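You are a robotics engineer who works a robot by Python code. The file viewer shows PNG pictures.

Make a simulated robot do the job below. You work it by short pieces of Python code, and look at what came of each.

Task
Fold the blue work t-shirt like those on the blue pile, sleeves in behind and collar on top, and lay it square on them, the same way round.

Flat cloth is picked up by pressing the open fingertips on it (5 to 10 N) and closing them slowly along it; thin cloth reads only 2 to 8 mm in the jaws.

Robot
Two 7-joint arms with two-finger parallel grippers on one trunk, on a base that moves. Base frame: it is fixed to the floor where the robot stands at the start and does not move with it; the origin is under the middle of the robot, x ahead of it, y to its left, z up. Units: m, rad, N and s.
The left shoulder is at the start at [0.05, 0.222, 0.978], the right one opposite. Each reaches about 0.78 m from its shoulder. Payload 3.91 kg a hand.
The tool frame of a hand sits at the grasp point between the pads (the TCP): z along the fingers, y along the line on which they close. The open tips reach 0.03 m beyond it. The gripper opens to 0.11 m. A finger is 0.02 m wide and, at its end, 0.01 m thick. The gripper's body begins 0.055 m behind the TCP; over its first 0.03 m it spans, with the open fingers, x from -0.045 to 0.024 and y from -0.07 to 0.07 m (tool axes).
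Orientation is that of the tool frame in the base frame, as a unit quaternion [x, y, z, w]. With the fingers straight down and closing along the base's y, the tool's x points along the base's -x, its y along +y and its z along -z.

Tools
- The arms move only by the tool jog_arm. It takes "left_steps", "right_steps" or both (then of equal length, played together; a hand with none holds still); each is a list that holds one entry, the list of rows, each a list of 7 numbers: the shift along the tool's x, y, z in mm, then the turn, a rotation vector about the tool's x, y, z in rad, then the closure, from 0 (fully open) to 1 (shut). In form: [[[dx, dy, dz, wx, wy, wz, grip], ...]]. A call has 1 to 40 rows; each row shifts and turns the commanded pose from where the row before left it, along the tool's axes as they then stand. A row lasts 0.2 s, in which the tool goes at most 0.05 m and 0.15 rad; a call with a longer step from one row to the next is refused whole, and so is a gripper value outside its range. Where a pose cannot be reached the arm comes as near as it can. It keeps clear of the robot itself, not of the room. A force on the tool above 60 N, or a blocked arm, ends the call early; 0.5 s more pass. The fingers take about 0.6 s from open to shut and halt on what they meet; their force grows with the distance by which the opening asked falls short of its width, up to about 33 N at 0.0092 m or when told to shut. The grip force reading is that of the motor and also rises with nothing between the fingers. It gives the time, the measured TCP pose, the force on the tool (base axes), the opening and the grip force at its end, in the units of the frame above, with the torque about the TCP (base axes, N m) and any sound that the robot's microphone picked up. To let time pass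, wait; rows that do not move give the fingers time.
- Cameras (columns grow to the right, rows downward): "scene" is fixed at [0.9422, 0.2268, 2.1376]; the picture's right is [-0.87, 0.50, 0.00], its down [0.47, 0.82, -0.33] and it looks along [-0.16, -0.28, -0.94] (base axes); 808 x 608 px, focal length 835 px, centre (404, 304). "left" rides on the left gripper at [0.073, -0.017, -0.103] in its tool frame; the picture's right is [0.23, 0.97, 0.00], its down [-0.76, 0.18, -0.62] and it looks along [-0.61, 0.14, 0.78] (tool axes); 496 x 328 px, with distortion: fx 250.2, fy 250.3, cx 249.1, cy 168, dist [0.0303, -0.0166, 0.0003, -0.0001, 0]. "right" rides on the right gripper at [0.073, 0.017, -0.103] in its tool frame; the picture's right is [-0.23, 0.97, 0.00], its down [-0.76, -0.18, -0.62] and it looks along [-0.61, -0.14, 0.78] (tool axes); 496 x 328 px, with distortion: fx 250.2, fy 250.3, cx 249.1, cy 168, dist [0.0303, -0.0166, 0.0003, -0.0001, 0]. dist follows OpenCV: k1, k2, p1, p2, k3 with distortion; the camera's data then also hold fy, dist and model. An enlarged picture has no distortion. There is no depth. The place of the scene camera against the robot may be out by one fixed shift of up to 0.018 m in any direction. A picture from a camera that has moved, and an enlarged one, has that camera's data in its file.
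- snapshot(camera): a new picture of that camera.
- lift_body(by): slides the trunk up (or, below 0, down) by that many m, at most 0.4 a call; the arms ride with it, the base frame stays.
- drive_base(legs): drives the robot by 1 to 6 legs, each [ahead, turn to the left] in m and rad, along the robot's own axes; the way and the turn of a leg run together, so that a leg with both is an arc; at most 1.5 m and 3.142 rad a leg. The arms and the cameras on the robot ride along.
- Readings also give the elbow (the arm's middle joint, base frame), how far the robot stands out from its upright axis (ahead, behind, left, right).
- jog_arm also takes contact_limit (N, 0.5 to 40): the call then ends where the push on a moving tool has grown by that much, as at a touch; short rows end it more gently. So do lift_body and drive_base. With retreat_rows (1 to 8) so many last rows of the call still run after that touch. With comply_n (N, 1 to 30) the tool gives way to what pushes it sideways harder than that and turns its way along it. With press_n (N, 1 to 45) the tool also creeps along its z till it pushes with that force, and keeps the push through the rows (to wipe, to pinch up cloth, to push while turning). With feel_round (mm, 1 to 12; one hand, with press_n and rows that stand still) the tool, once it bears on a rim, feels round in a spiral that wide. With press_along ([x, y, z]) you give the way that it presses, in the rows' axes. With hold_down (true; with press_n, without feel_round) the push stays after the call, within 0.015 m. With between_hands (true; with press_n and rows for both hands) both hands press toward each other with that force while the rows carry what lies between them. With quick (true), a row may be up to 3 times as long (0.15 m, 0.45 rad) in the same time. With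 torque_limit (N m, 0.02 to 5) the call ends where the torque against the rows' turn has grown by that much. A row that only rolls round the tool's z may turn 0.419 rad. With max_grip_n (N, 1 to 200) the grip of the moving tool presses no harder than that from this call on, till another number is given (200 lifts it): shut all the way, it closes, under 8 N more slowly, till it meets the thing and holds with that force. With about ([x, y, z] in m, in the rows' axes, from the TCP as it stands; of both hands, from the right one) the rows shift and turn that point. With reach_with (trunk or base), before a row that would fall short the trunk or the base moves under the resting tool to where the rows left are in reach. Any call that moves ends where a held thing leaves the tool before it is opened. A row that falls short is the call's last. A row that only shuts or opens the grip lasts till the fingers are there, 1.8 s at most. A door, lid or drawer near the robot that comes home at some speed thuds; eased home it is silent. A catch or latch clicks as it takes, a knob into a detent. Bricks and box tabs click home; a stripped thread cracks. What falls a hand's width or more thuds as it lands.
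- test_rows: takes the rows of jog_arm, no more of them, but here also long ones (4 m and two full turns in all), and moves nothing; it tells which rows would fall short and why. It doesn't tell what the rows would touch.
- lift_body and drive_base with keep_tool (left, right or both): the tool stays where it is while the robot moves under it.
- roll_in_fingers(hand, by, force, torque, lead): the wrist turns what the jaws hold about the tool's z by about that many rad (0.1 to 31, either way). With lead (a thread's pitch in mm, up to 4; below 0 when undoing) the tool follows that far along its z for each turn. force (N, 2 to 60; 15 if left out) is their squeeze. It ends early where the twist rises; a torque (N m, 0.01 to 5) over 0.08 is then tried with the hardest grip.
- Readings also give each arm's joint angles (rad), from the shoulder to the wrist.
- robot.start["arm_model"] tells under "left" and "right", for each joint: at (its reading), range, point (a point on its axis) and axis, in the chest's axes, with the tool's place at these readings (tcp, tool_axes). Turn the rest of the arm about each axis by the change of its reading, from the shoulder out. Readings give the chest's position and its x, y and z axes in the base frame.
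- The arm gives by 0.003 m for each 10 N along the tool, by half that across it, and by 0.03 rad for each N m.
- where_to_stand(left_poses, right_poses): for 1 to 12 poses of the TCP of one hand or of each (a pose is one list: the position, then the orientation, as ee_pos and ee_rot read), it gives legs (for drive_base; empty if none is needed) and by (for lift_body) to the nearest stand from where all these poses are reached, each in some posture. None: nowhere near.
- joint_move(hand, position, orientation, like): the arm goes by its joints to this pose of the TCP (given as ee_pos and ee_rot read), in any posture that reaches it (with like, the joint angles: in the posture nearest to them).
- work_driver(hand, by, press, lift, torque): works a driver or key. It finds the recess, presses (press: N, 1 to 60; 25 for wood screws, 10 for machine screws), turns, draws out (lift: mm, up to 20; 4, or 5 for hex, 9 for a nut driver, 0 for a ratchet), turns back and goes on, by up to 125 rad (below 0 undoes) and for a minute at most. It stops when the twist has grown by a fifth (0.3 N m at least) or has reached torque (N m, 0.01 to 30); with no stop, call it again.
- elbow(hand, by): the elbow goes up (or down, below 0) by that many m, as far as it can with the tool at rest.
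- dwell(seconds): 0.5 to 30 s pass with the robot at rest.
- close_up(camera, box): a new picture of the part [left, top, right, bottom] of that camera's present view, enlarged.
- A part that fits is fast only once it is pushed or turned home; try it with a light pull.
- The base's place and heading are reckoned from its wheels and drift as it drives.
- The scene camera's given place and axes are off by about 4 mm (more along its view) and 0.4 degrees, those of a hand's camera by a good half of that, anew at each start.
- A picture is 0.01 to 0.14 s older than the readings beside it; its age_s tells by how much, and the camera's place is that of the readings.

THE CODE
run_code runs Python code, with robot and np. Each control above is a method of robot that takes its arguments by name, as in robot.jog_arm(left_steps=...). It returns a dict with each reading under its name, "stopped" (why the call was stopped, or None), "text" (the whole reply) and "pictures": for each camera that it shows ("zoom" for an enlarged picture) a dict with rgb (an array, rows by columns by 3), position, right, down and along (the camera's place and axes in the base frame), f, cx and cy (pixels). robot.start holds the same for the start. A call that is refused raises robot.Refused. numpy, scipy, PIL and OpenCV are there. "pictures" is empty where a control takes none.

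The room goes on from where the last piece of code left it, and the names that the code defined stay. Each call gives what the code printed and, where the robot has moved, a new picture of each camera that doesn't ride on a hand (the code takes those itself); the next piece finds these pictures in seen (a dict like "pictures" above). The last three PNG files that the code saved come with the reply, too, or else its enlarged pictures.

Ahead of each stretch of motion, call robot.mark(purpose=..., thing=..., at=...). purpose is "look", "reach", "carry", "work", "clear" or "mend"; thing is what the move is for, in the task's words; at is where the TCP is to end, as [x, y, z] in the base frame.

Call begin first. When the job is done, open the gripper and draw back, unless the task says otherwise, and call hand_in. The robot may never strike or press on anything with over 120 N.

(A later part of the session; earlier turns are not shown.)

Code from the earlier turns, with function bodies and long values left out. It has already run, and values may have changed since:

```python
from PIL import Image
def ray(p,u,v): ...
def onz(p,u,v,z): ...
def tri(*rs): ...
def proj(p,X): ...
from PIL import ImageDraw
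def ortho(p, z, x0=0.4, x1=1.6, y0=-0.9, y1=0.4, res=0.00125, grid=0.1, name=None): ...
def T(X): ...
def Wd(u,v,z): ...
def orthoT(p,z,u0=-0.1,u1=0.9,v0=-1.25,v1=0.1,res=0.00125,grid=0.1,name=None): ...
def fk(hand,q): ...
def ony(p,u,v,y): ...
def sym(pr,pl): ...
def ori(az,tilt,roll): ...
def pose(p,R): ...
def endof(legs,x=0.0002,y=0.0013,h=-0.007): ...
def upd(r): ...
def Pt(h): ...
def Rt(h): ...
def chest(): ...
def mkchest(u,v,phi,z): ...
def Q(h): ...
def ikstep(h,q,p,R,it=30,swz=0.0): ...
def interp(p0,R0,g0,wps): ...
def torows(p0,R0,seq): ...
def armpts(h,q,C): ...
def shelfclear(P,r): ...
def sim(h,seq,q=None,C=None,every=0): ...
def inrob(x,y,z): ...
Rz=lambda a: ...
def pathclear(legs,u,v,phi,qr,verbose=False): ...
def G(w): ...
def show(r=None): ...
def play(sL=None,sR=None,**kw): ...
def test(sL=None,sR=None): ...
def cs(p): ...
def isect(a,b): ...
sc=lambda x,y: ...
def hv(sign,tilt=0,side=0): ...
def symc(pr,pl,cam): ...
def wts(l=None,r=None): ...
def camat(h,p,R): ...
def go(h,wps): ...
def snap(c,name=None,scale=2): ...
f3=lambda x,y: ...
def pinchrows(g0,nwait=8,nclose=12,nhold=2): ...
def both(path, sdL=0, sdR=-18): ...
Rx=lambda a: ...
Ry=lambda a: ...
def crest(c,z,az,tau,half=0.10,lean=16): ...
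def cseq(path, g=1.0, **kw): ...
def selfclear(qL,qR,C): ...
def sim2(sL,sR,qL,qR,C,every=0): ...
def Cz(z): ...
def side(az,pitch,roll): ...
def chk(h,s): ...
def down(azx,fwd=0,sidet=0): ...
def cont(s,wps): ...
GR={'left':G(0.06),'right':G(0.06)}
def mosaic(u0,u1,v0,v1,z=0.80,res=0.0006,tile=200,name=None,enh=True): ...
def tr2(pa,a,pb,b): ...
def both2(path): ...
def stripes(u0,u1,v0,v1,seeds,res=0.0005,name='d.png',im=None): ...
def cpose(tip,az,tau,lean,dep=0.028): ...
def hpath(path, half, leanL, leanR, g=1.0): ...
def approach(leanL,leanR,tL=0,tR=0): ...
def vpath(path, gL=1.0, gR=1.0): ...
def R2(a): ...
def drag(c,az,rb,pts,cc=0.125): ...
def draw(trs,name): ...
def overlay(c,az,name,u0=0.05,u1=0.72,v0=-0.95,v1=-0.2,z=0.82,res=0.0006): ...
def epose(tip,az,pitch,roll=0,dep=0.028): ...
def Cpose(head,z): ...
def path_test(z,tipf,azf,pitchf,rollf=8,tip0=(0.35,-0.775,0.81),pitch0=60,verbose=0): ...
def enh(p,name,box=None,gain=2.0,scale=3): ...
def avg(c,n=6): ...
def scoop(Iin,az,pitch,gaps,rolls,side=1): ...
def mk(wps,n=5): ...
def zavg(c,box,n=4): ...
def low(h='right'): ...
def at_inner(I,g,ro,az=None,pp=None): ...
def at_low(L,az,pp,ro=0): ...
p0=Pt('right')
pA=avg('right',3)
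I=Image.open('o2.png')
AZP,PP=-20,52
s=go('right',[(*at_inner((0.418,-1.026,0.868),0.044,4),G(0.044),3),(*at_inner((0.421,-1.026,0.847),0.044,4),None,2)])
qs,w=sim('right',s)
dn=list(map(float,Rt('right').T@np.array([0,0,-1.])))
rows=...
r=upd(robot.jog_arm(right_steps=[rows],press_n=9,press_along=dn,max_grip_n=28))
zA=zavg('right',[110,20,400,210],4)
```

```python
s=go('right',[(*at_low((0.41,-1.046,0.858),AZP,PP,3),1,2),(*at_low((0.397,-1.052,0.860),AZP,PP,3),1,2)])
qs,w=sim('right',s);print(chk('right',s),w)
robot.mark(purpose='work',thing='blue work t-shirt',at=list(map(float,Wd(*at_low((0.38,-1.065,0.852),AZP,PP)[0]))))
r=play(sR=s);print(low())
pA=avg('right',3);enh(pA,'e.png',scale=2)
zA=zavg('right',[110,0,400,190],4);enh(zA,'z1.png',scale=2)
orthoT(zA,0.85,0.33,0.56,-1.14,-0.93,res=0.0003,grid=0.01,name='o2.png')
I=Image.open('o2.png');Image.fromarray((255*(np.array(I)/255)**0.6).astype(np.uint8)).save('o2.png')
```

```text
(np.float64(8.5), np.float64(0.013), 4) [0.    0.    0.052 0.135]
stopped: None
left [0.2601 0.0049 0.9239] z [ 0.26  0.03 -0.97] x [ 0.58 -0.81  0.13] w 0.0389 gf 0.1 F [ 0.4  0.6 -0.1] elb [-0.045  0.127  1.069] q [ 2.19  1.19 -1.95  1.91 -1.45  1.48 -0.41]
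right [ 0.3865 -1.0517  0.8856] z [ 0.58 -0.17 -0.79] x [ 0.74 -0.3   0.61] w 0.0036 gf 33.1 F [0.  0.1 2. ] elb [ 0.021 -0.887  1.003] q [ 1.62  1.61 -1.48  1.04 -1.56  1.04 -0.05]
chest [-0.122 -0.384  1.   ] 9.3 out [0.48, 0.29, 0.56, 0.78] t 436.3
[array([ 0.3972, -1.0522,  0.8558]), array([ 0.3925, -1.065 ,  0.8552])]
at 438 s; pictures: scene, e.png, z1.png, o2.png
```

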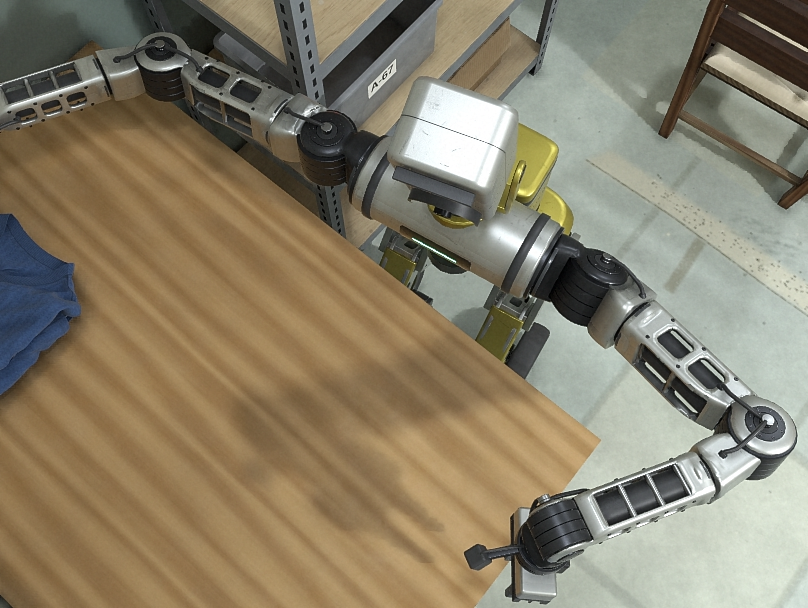

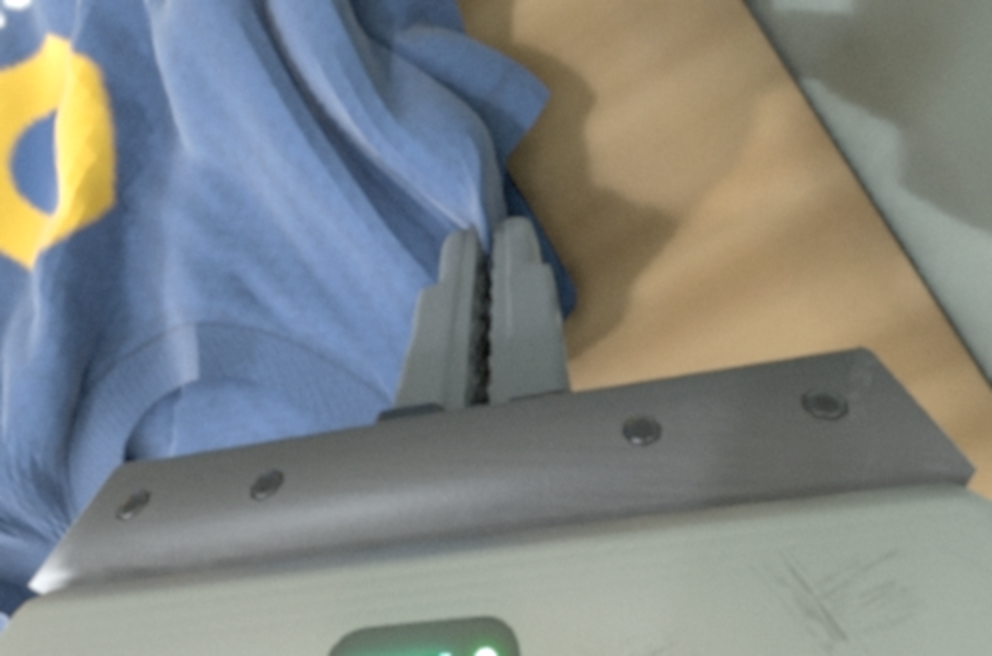

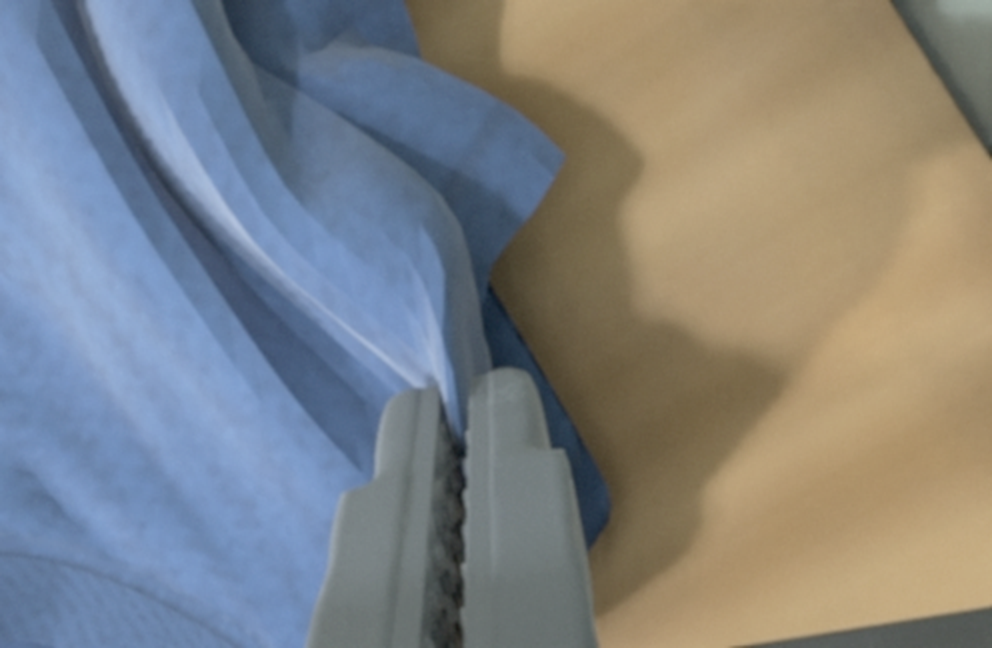

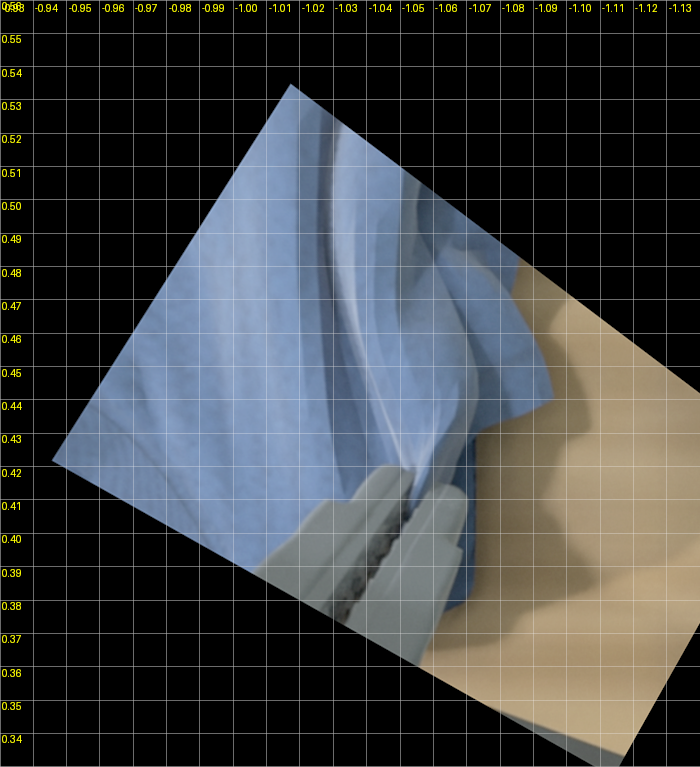

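```python
s=go('right',[(*at_low((0.378,-1.064,0.853),AZP,PP,3),1,4)])
qs,w=sim('right',s);print(chk('right',s),w)
assert w[2]>0.03
r=play(sR=s);print(low())
pA=avg('right',3);enh(pA,'e.png',scale=2)
orthoT(pA,0.85,0.30,0.60,-1.14,-0.84,res=0.0004,grid=0.01,name='o2.png')
I=Image.open('o2.png');Image.fromarray((255*(np.array(I)/255)**0.6).astype(np.uint8)).save('o2.png')
overlay(None,0,'ov.png',u0=0.25,u1=0.72,v0=-1.1,v1=-0.6,z=0.85,res=0.0006);
```

```text
(np.float64(5.4), np.float64(0.003), 4) [0.    0.    0.047 0.134]
stopped: None
left [0.2601 0.005  0.9237] z [ 0.26  0.03 -0.97] x [ 0.58 -0.81  0.13] w 0.0389 gf 0.0 F [-0.2  1.1 -0.3] elb [-0.045  0.127  1.069] q [ 2.19  1.19 -1.95  1.91 -1.45  1.48 -0.41]
right [ 0.3673 -1.0623  0.8835] z [ 0.59 -0.17 -0.79] x [ 0.73 -0.3   0.61] w 0.0036 gf 33.4 F [ 1.  -0.5  1.8] elb [ 0.004 -0.891  1.002] q [ 1.61  1.66 -1.48  1.06 -1.52  1.03 -0.1 ]
chest [-0.122 -0.384  1.   ] 9.3 out [0.48, 0.29, 0.56, 0.79] t 439.2
[array([ 0.3783, -1.0627,  0.8538]), array([ 0.3737, -1.0755,  0.8531])]
at 439 s; pictures: scene, e.png, o2.png, ov.png
```

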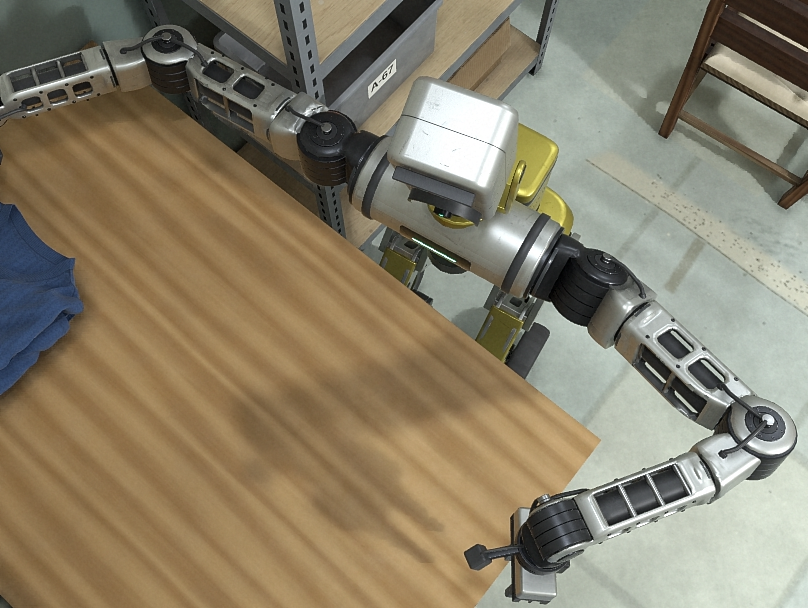

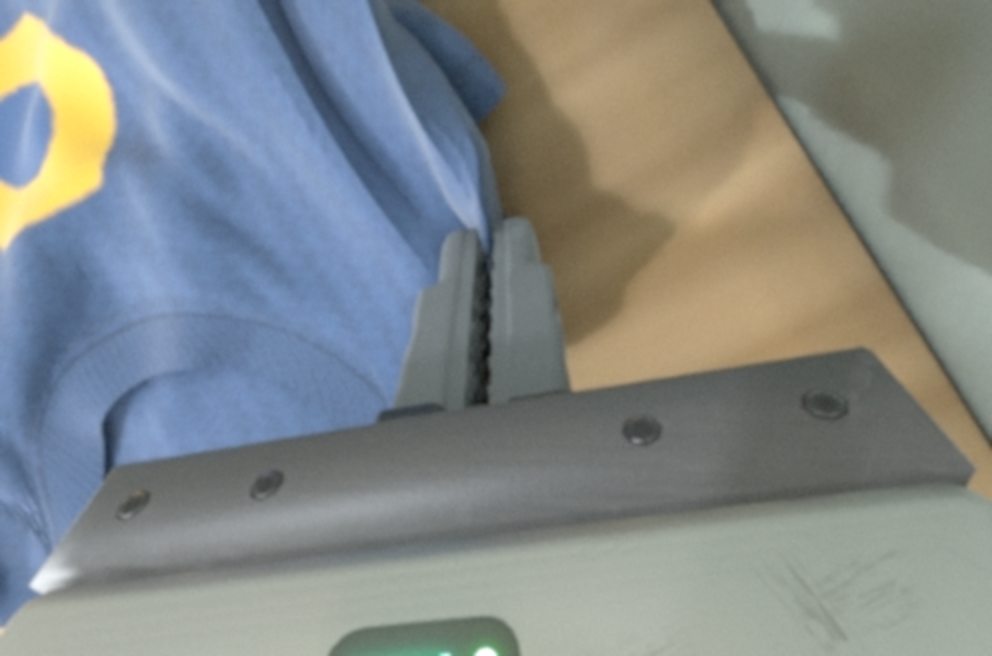

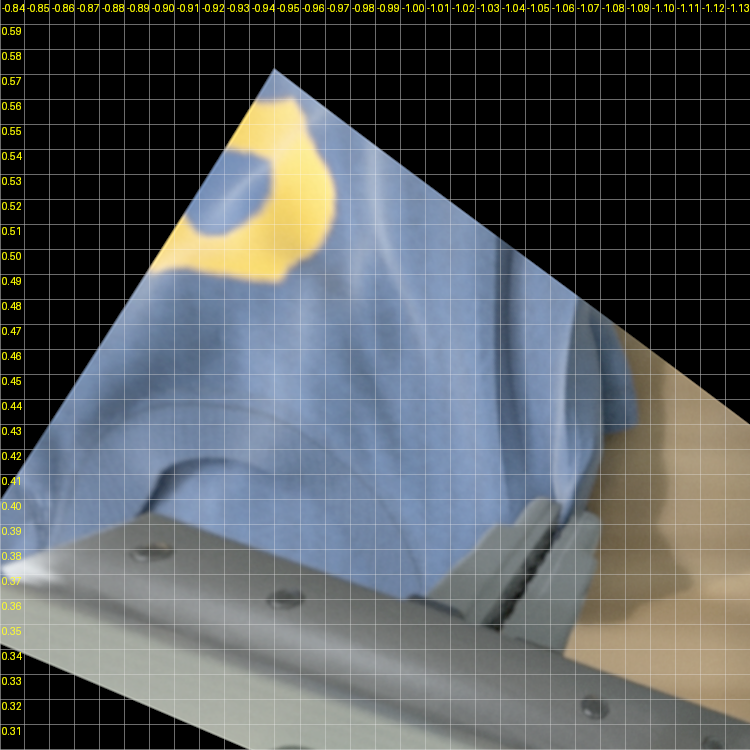

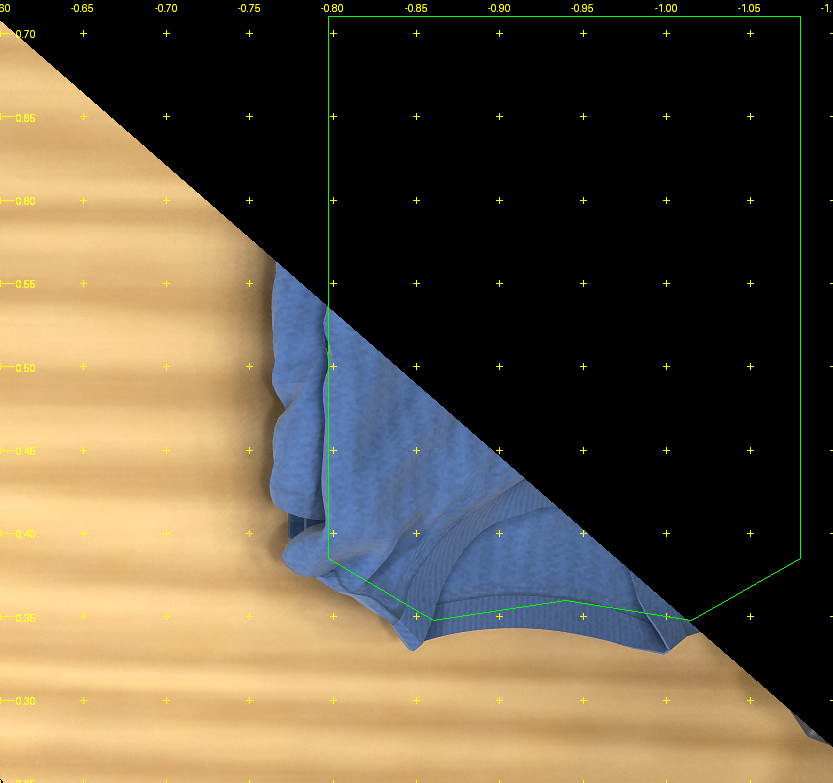

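```python
s=go('right',[(*at_low((0.380,-1.063,0.851),AZP,PP,3),G(0.022),3),(*at_low((0.376,-1.068,0.885),AZP,PP,3),G(0.03),3),(*epose((0.395,-1.02,1.02),-12,50,0),G(0.08),6),(*epose((0.405,-0.94,1.17),0,47,0),G(0.11),7)])
qs,w=sim('right',s,every=5);print(chk('right',s),w)
assert w[0]<0.002 and w[2]>0.03
robot.mark(purpose='clear',thing='blue work t-shirt',at=list(map(float,Wd(*s[-1][0]))))
r=play(sR=s);GR['right']=G(0.11)
pF=avg('right',4);enh(pF,'e.png',scale=2)
zF=zavg('right',[120,0,400,215],6)
orthoT(zF,0.855,0.30,0.76,-1.14,-0.72,res=0.0005,grid=0.05,name='o1.png')
I=Image.open('o1.png');I=Image.fromarray((255*(np.array(I)/255)**0.65).astype(np.uint8));d=ImageDraw.Draw(I)
pl=np.array([[0.71,-1.072],[0.71,-0.79],[0.385,-0.79],[0.348,-0.85],[0.348,-1.01],[0.385,-1.072],[0.71,-1.072]])
d.line([((-0.72-x[1])/0.0005,(0.76-x[0])/0.0005) for x in pl],fill=(0,255,0));I.save('o1.png')
overlay(None,0,'ov.png',u0=0.25,u1=0.72,v0=-1.1,v1=-0.6,z=0.85,res=0.0006);
print(T(np.array(zF['position'])))
```

```text
4 [ 0.367 -1.064  0.903] q [ 1.64  1.65 -1.43  1.05 -1.57  1.1  -0.1 ] elb [ 0.01 -0.89  1.  ] err 0.000 0.00
   9 [ 0.373 -1.033  0.999] q [ 1.8   1.56 -1.21  1.07 -1.76  1.4  -0.13] elb [ 0.03 -0.89  1.01] err 0.000 0.00
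   14 [ 0.381 -0.984  1.105] q [ 2.03  1.35 -1.07  0.98 -1.94  1.69 -0.22] elb [ 0.08 -0.87  1.05] err 0.000 0.00
   18 [ 0.386 -0.94   1.19 ] q [ 2.27  1.11 -1.04  0.75 -2.06  1.83 -0.33] elb [ 0.11 -0.83  1.1 ] err 0.000 0.00
(np.float64(23.9), np.float64(0.031), 19) [0.    0.    0.047 0.134]
stopped: None
left [0.2603 0.0048 0.9237] z [ 0.26  0.03 -0.97] x [ 0.58 -0.81  0.13] w 0.0389 gf 0.1 F [-1.   0.7  1.2] elb [-0.045  0.127  1.068] q [ 2.19  1.19 -1.95  1.91 -1.45  1.48 -0.41]
right [ 0.3854 -0.9394  1.1902] z [ 0.68 -0.   -0.73] x [0.73 0.   0.68] w 0.1097 gf 0.0 F [-0.  -1.5  2.3] elb [ 0.11  -0.833  1.104] q [ 2.28  1.11 -1.07  0.76 -2.04  1.83 -0.32]
chest [-0.122 -0.384  1.   ] 9.3 out [0.48, 0.29, 0.56, 0.7] t 443.7
[ 0.36849403 -0.95617771  1.3155    ]
at 444 s; pictures: scene, e.png, o1.png, ov.png
```

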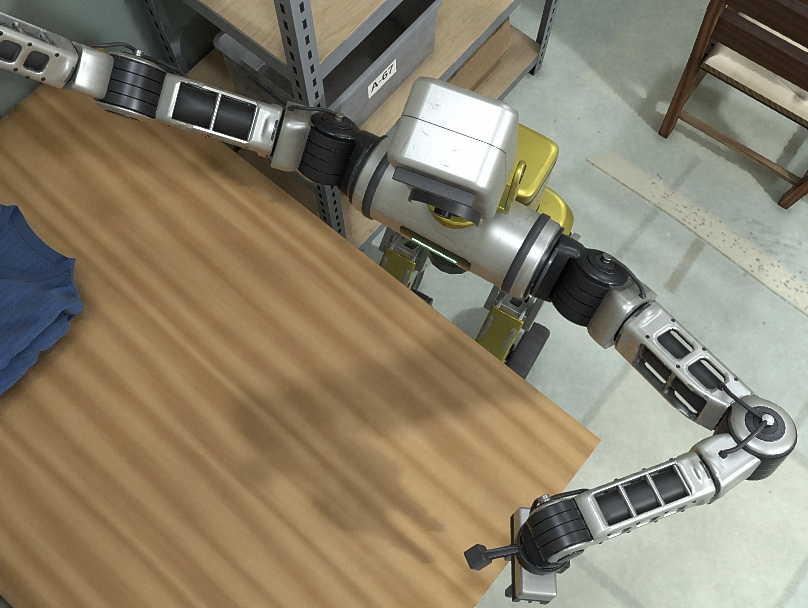

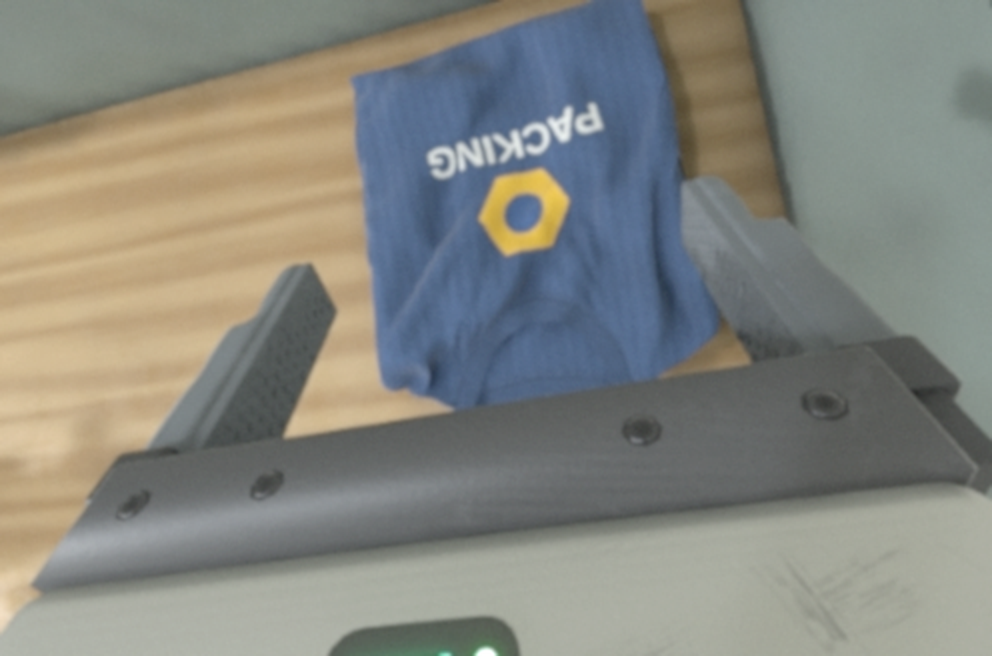

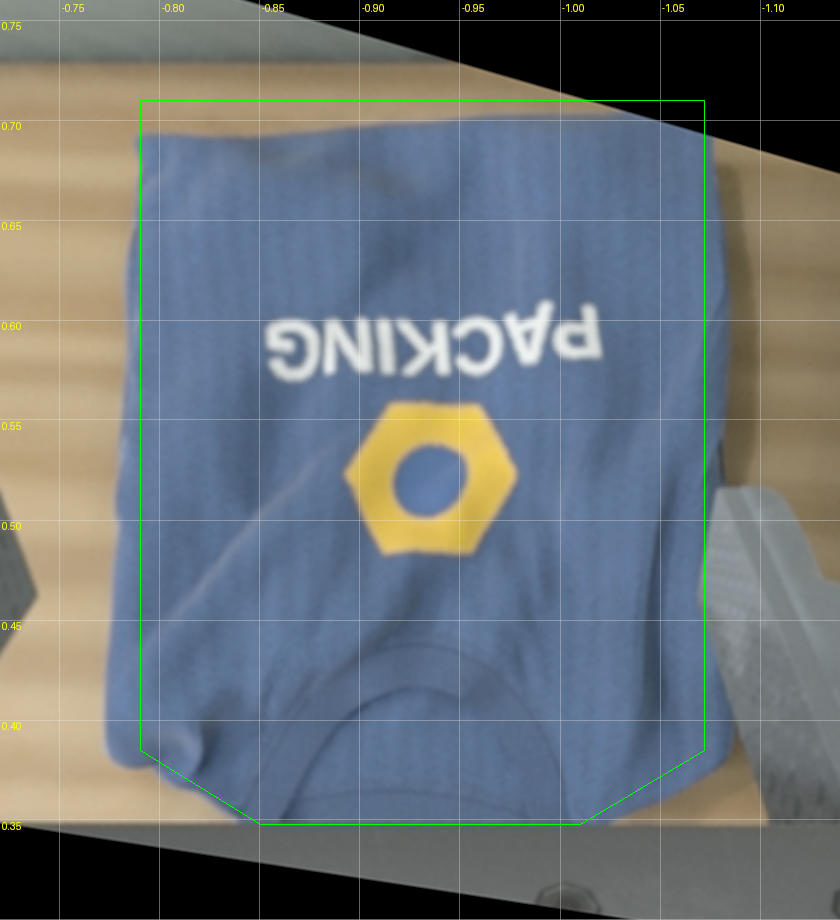

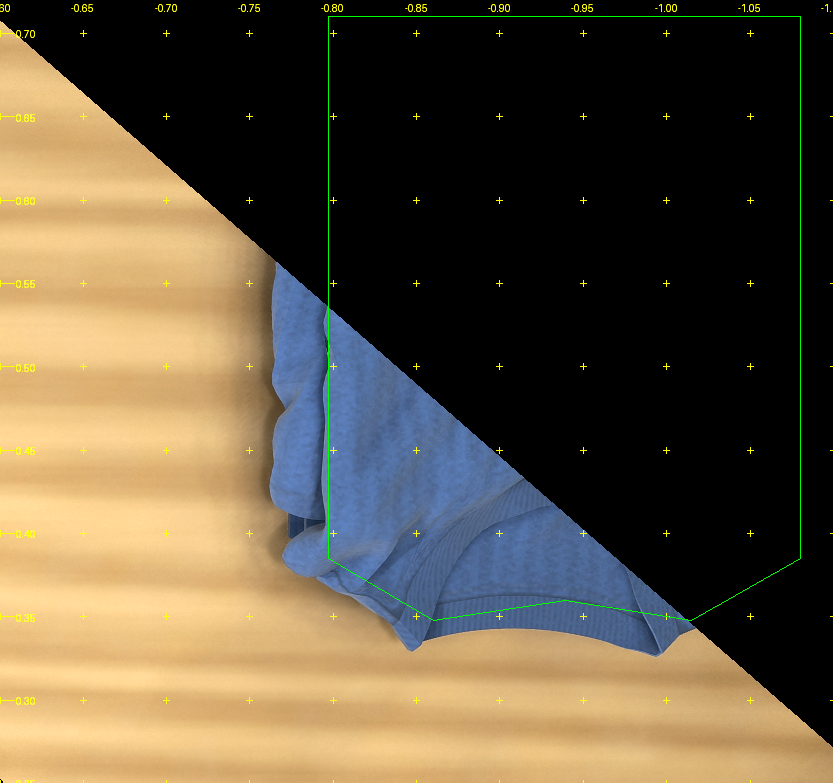

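```python
a=robot.start['pictures']['scene']['rgb'];b=robot.snapshot(camera='scene')['pictures']['scene']['rgb']
Image.fromarray(np.hstack([a,b])).save('cmp.png')
pl_=snap('left','l.png')
zF2=zavg('right',[150,0,390,215],6);enh(zF2,'z1.png',scale=2)
show()
```

```text
left [0.2603 0.0048 0.9237] z [ 0.26  0.03 -0.97] x [ 0.58 -0.81  0.13] w 0.0389 gf 0.1 F [-1.   0.7  1.2] elb [-0.045  0.127  1.068] q [ 2.19  1.19 -1.95  1.91 -1.45  1.48 -0.41]
right [ 0.3854 -0.9394  1.1902] z [ 0.68 -0.   -0.73] x [0.73 0.   0.68] w 0.1097 gf 0.0 F [-0.  -1.5  2.3] elb [ 0.11  -0.833  1.104] q [ 2.28  1.11 -1.07  0.76 -2.04  1.83 -0.32]
chest [-0.122 -0.384  1.   ] 9.3 out [0.48, 0.29, 0.56, 0.7] t 443.7
at 444 s; pictures: cmp.png, l.png, z1.png
```

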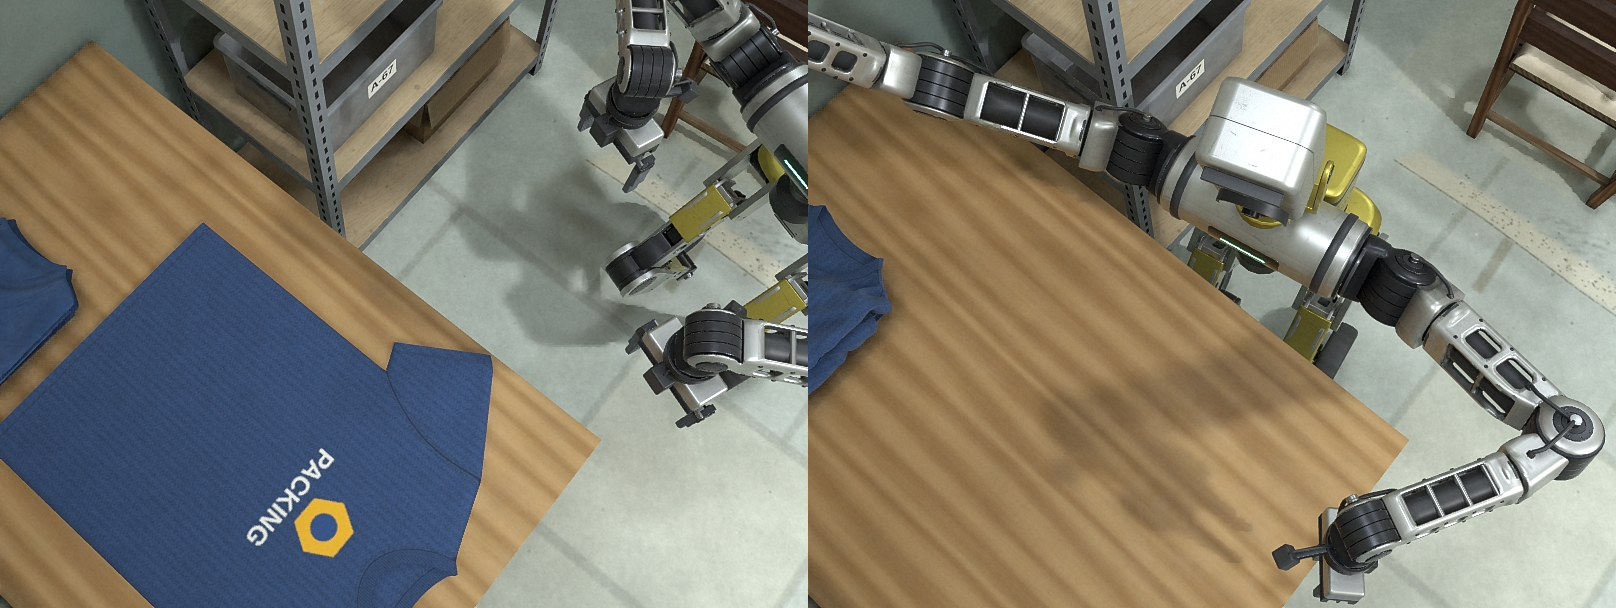

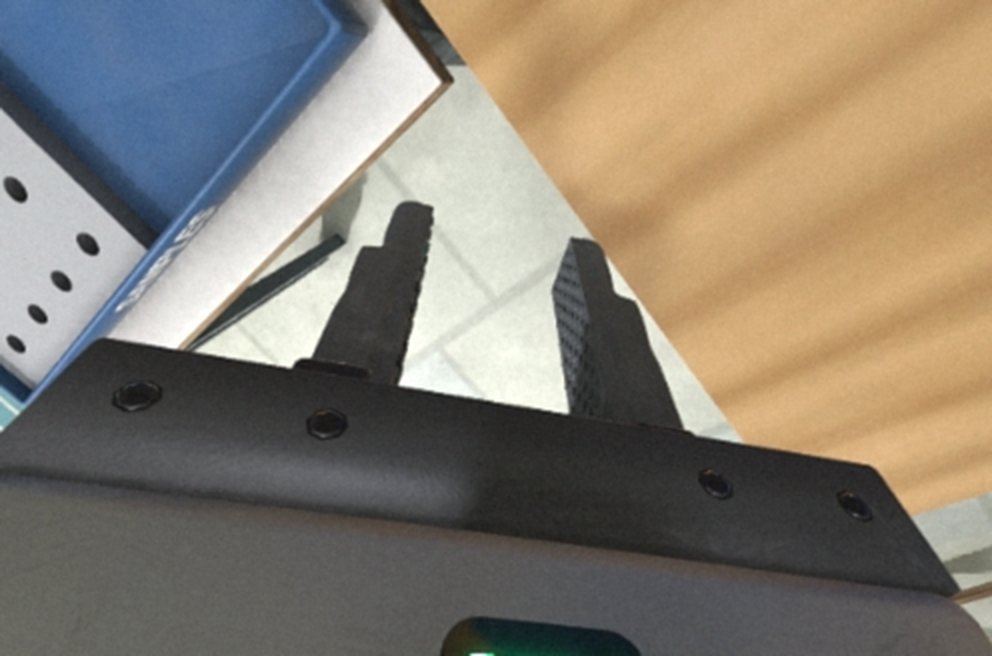

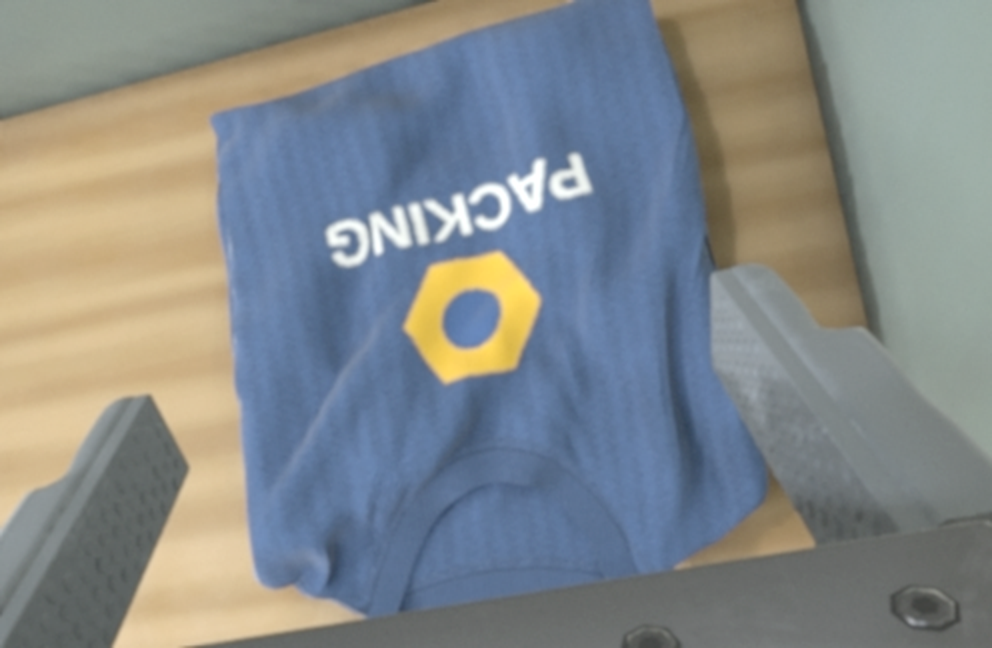

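Request:
hand_in()

```text
Handed in.
```

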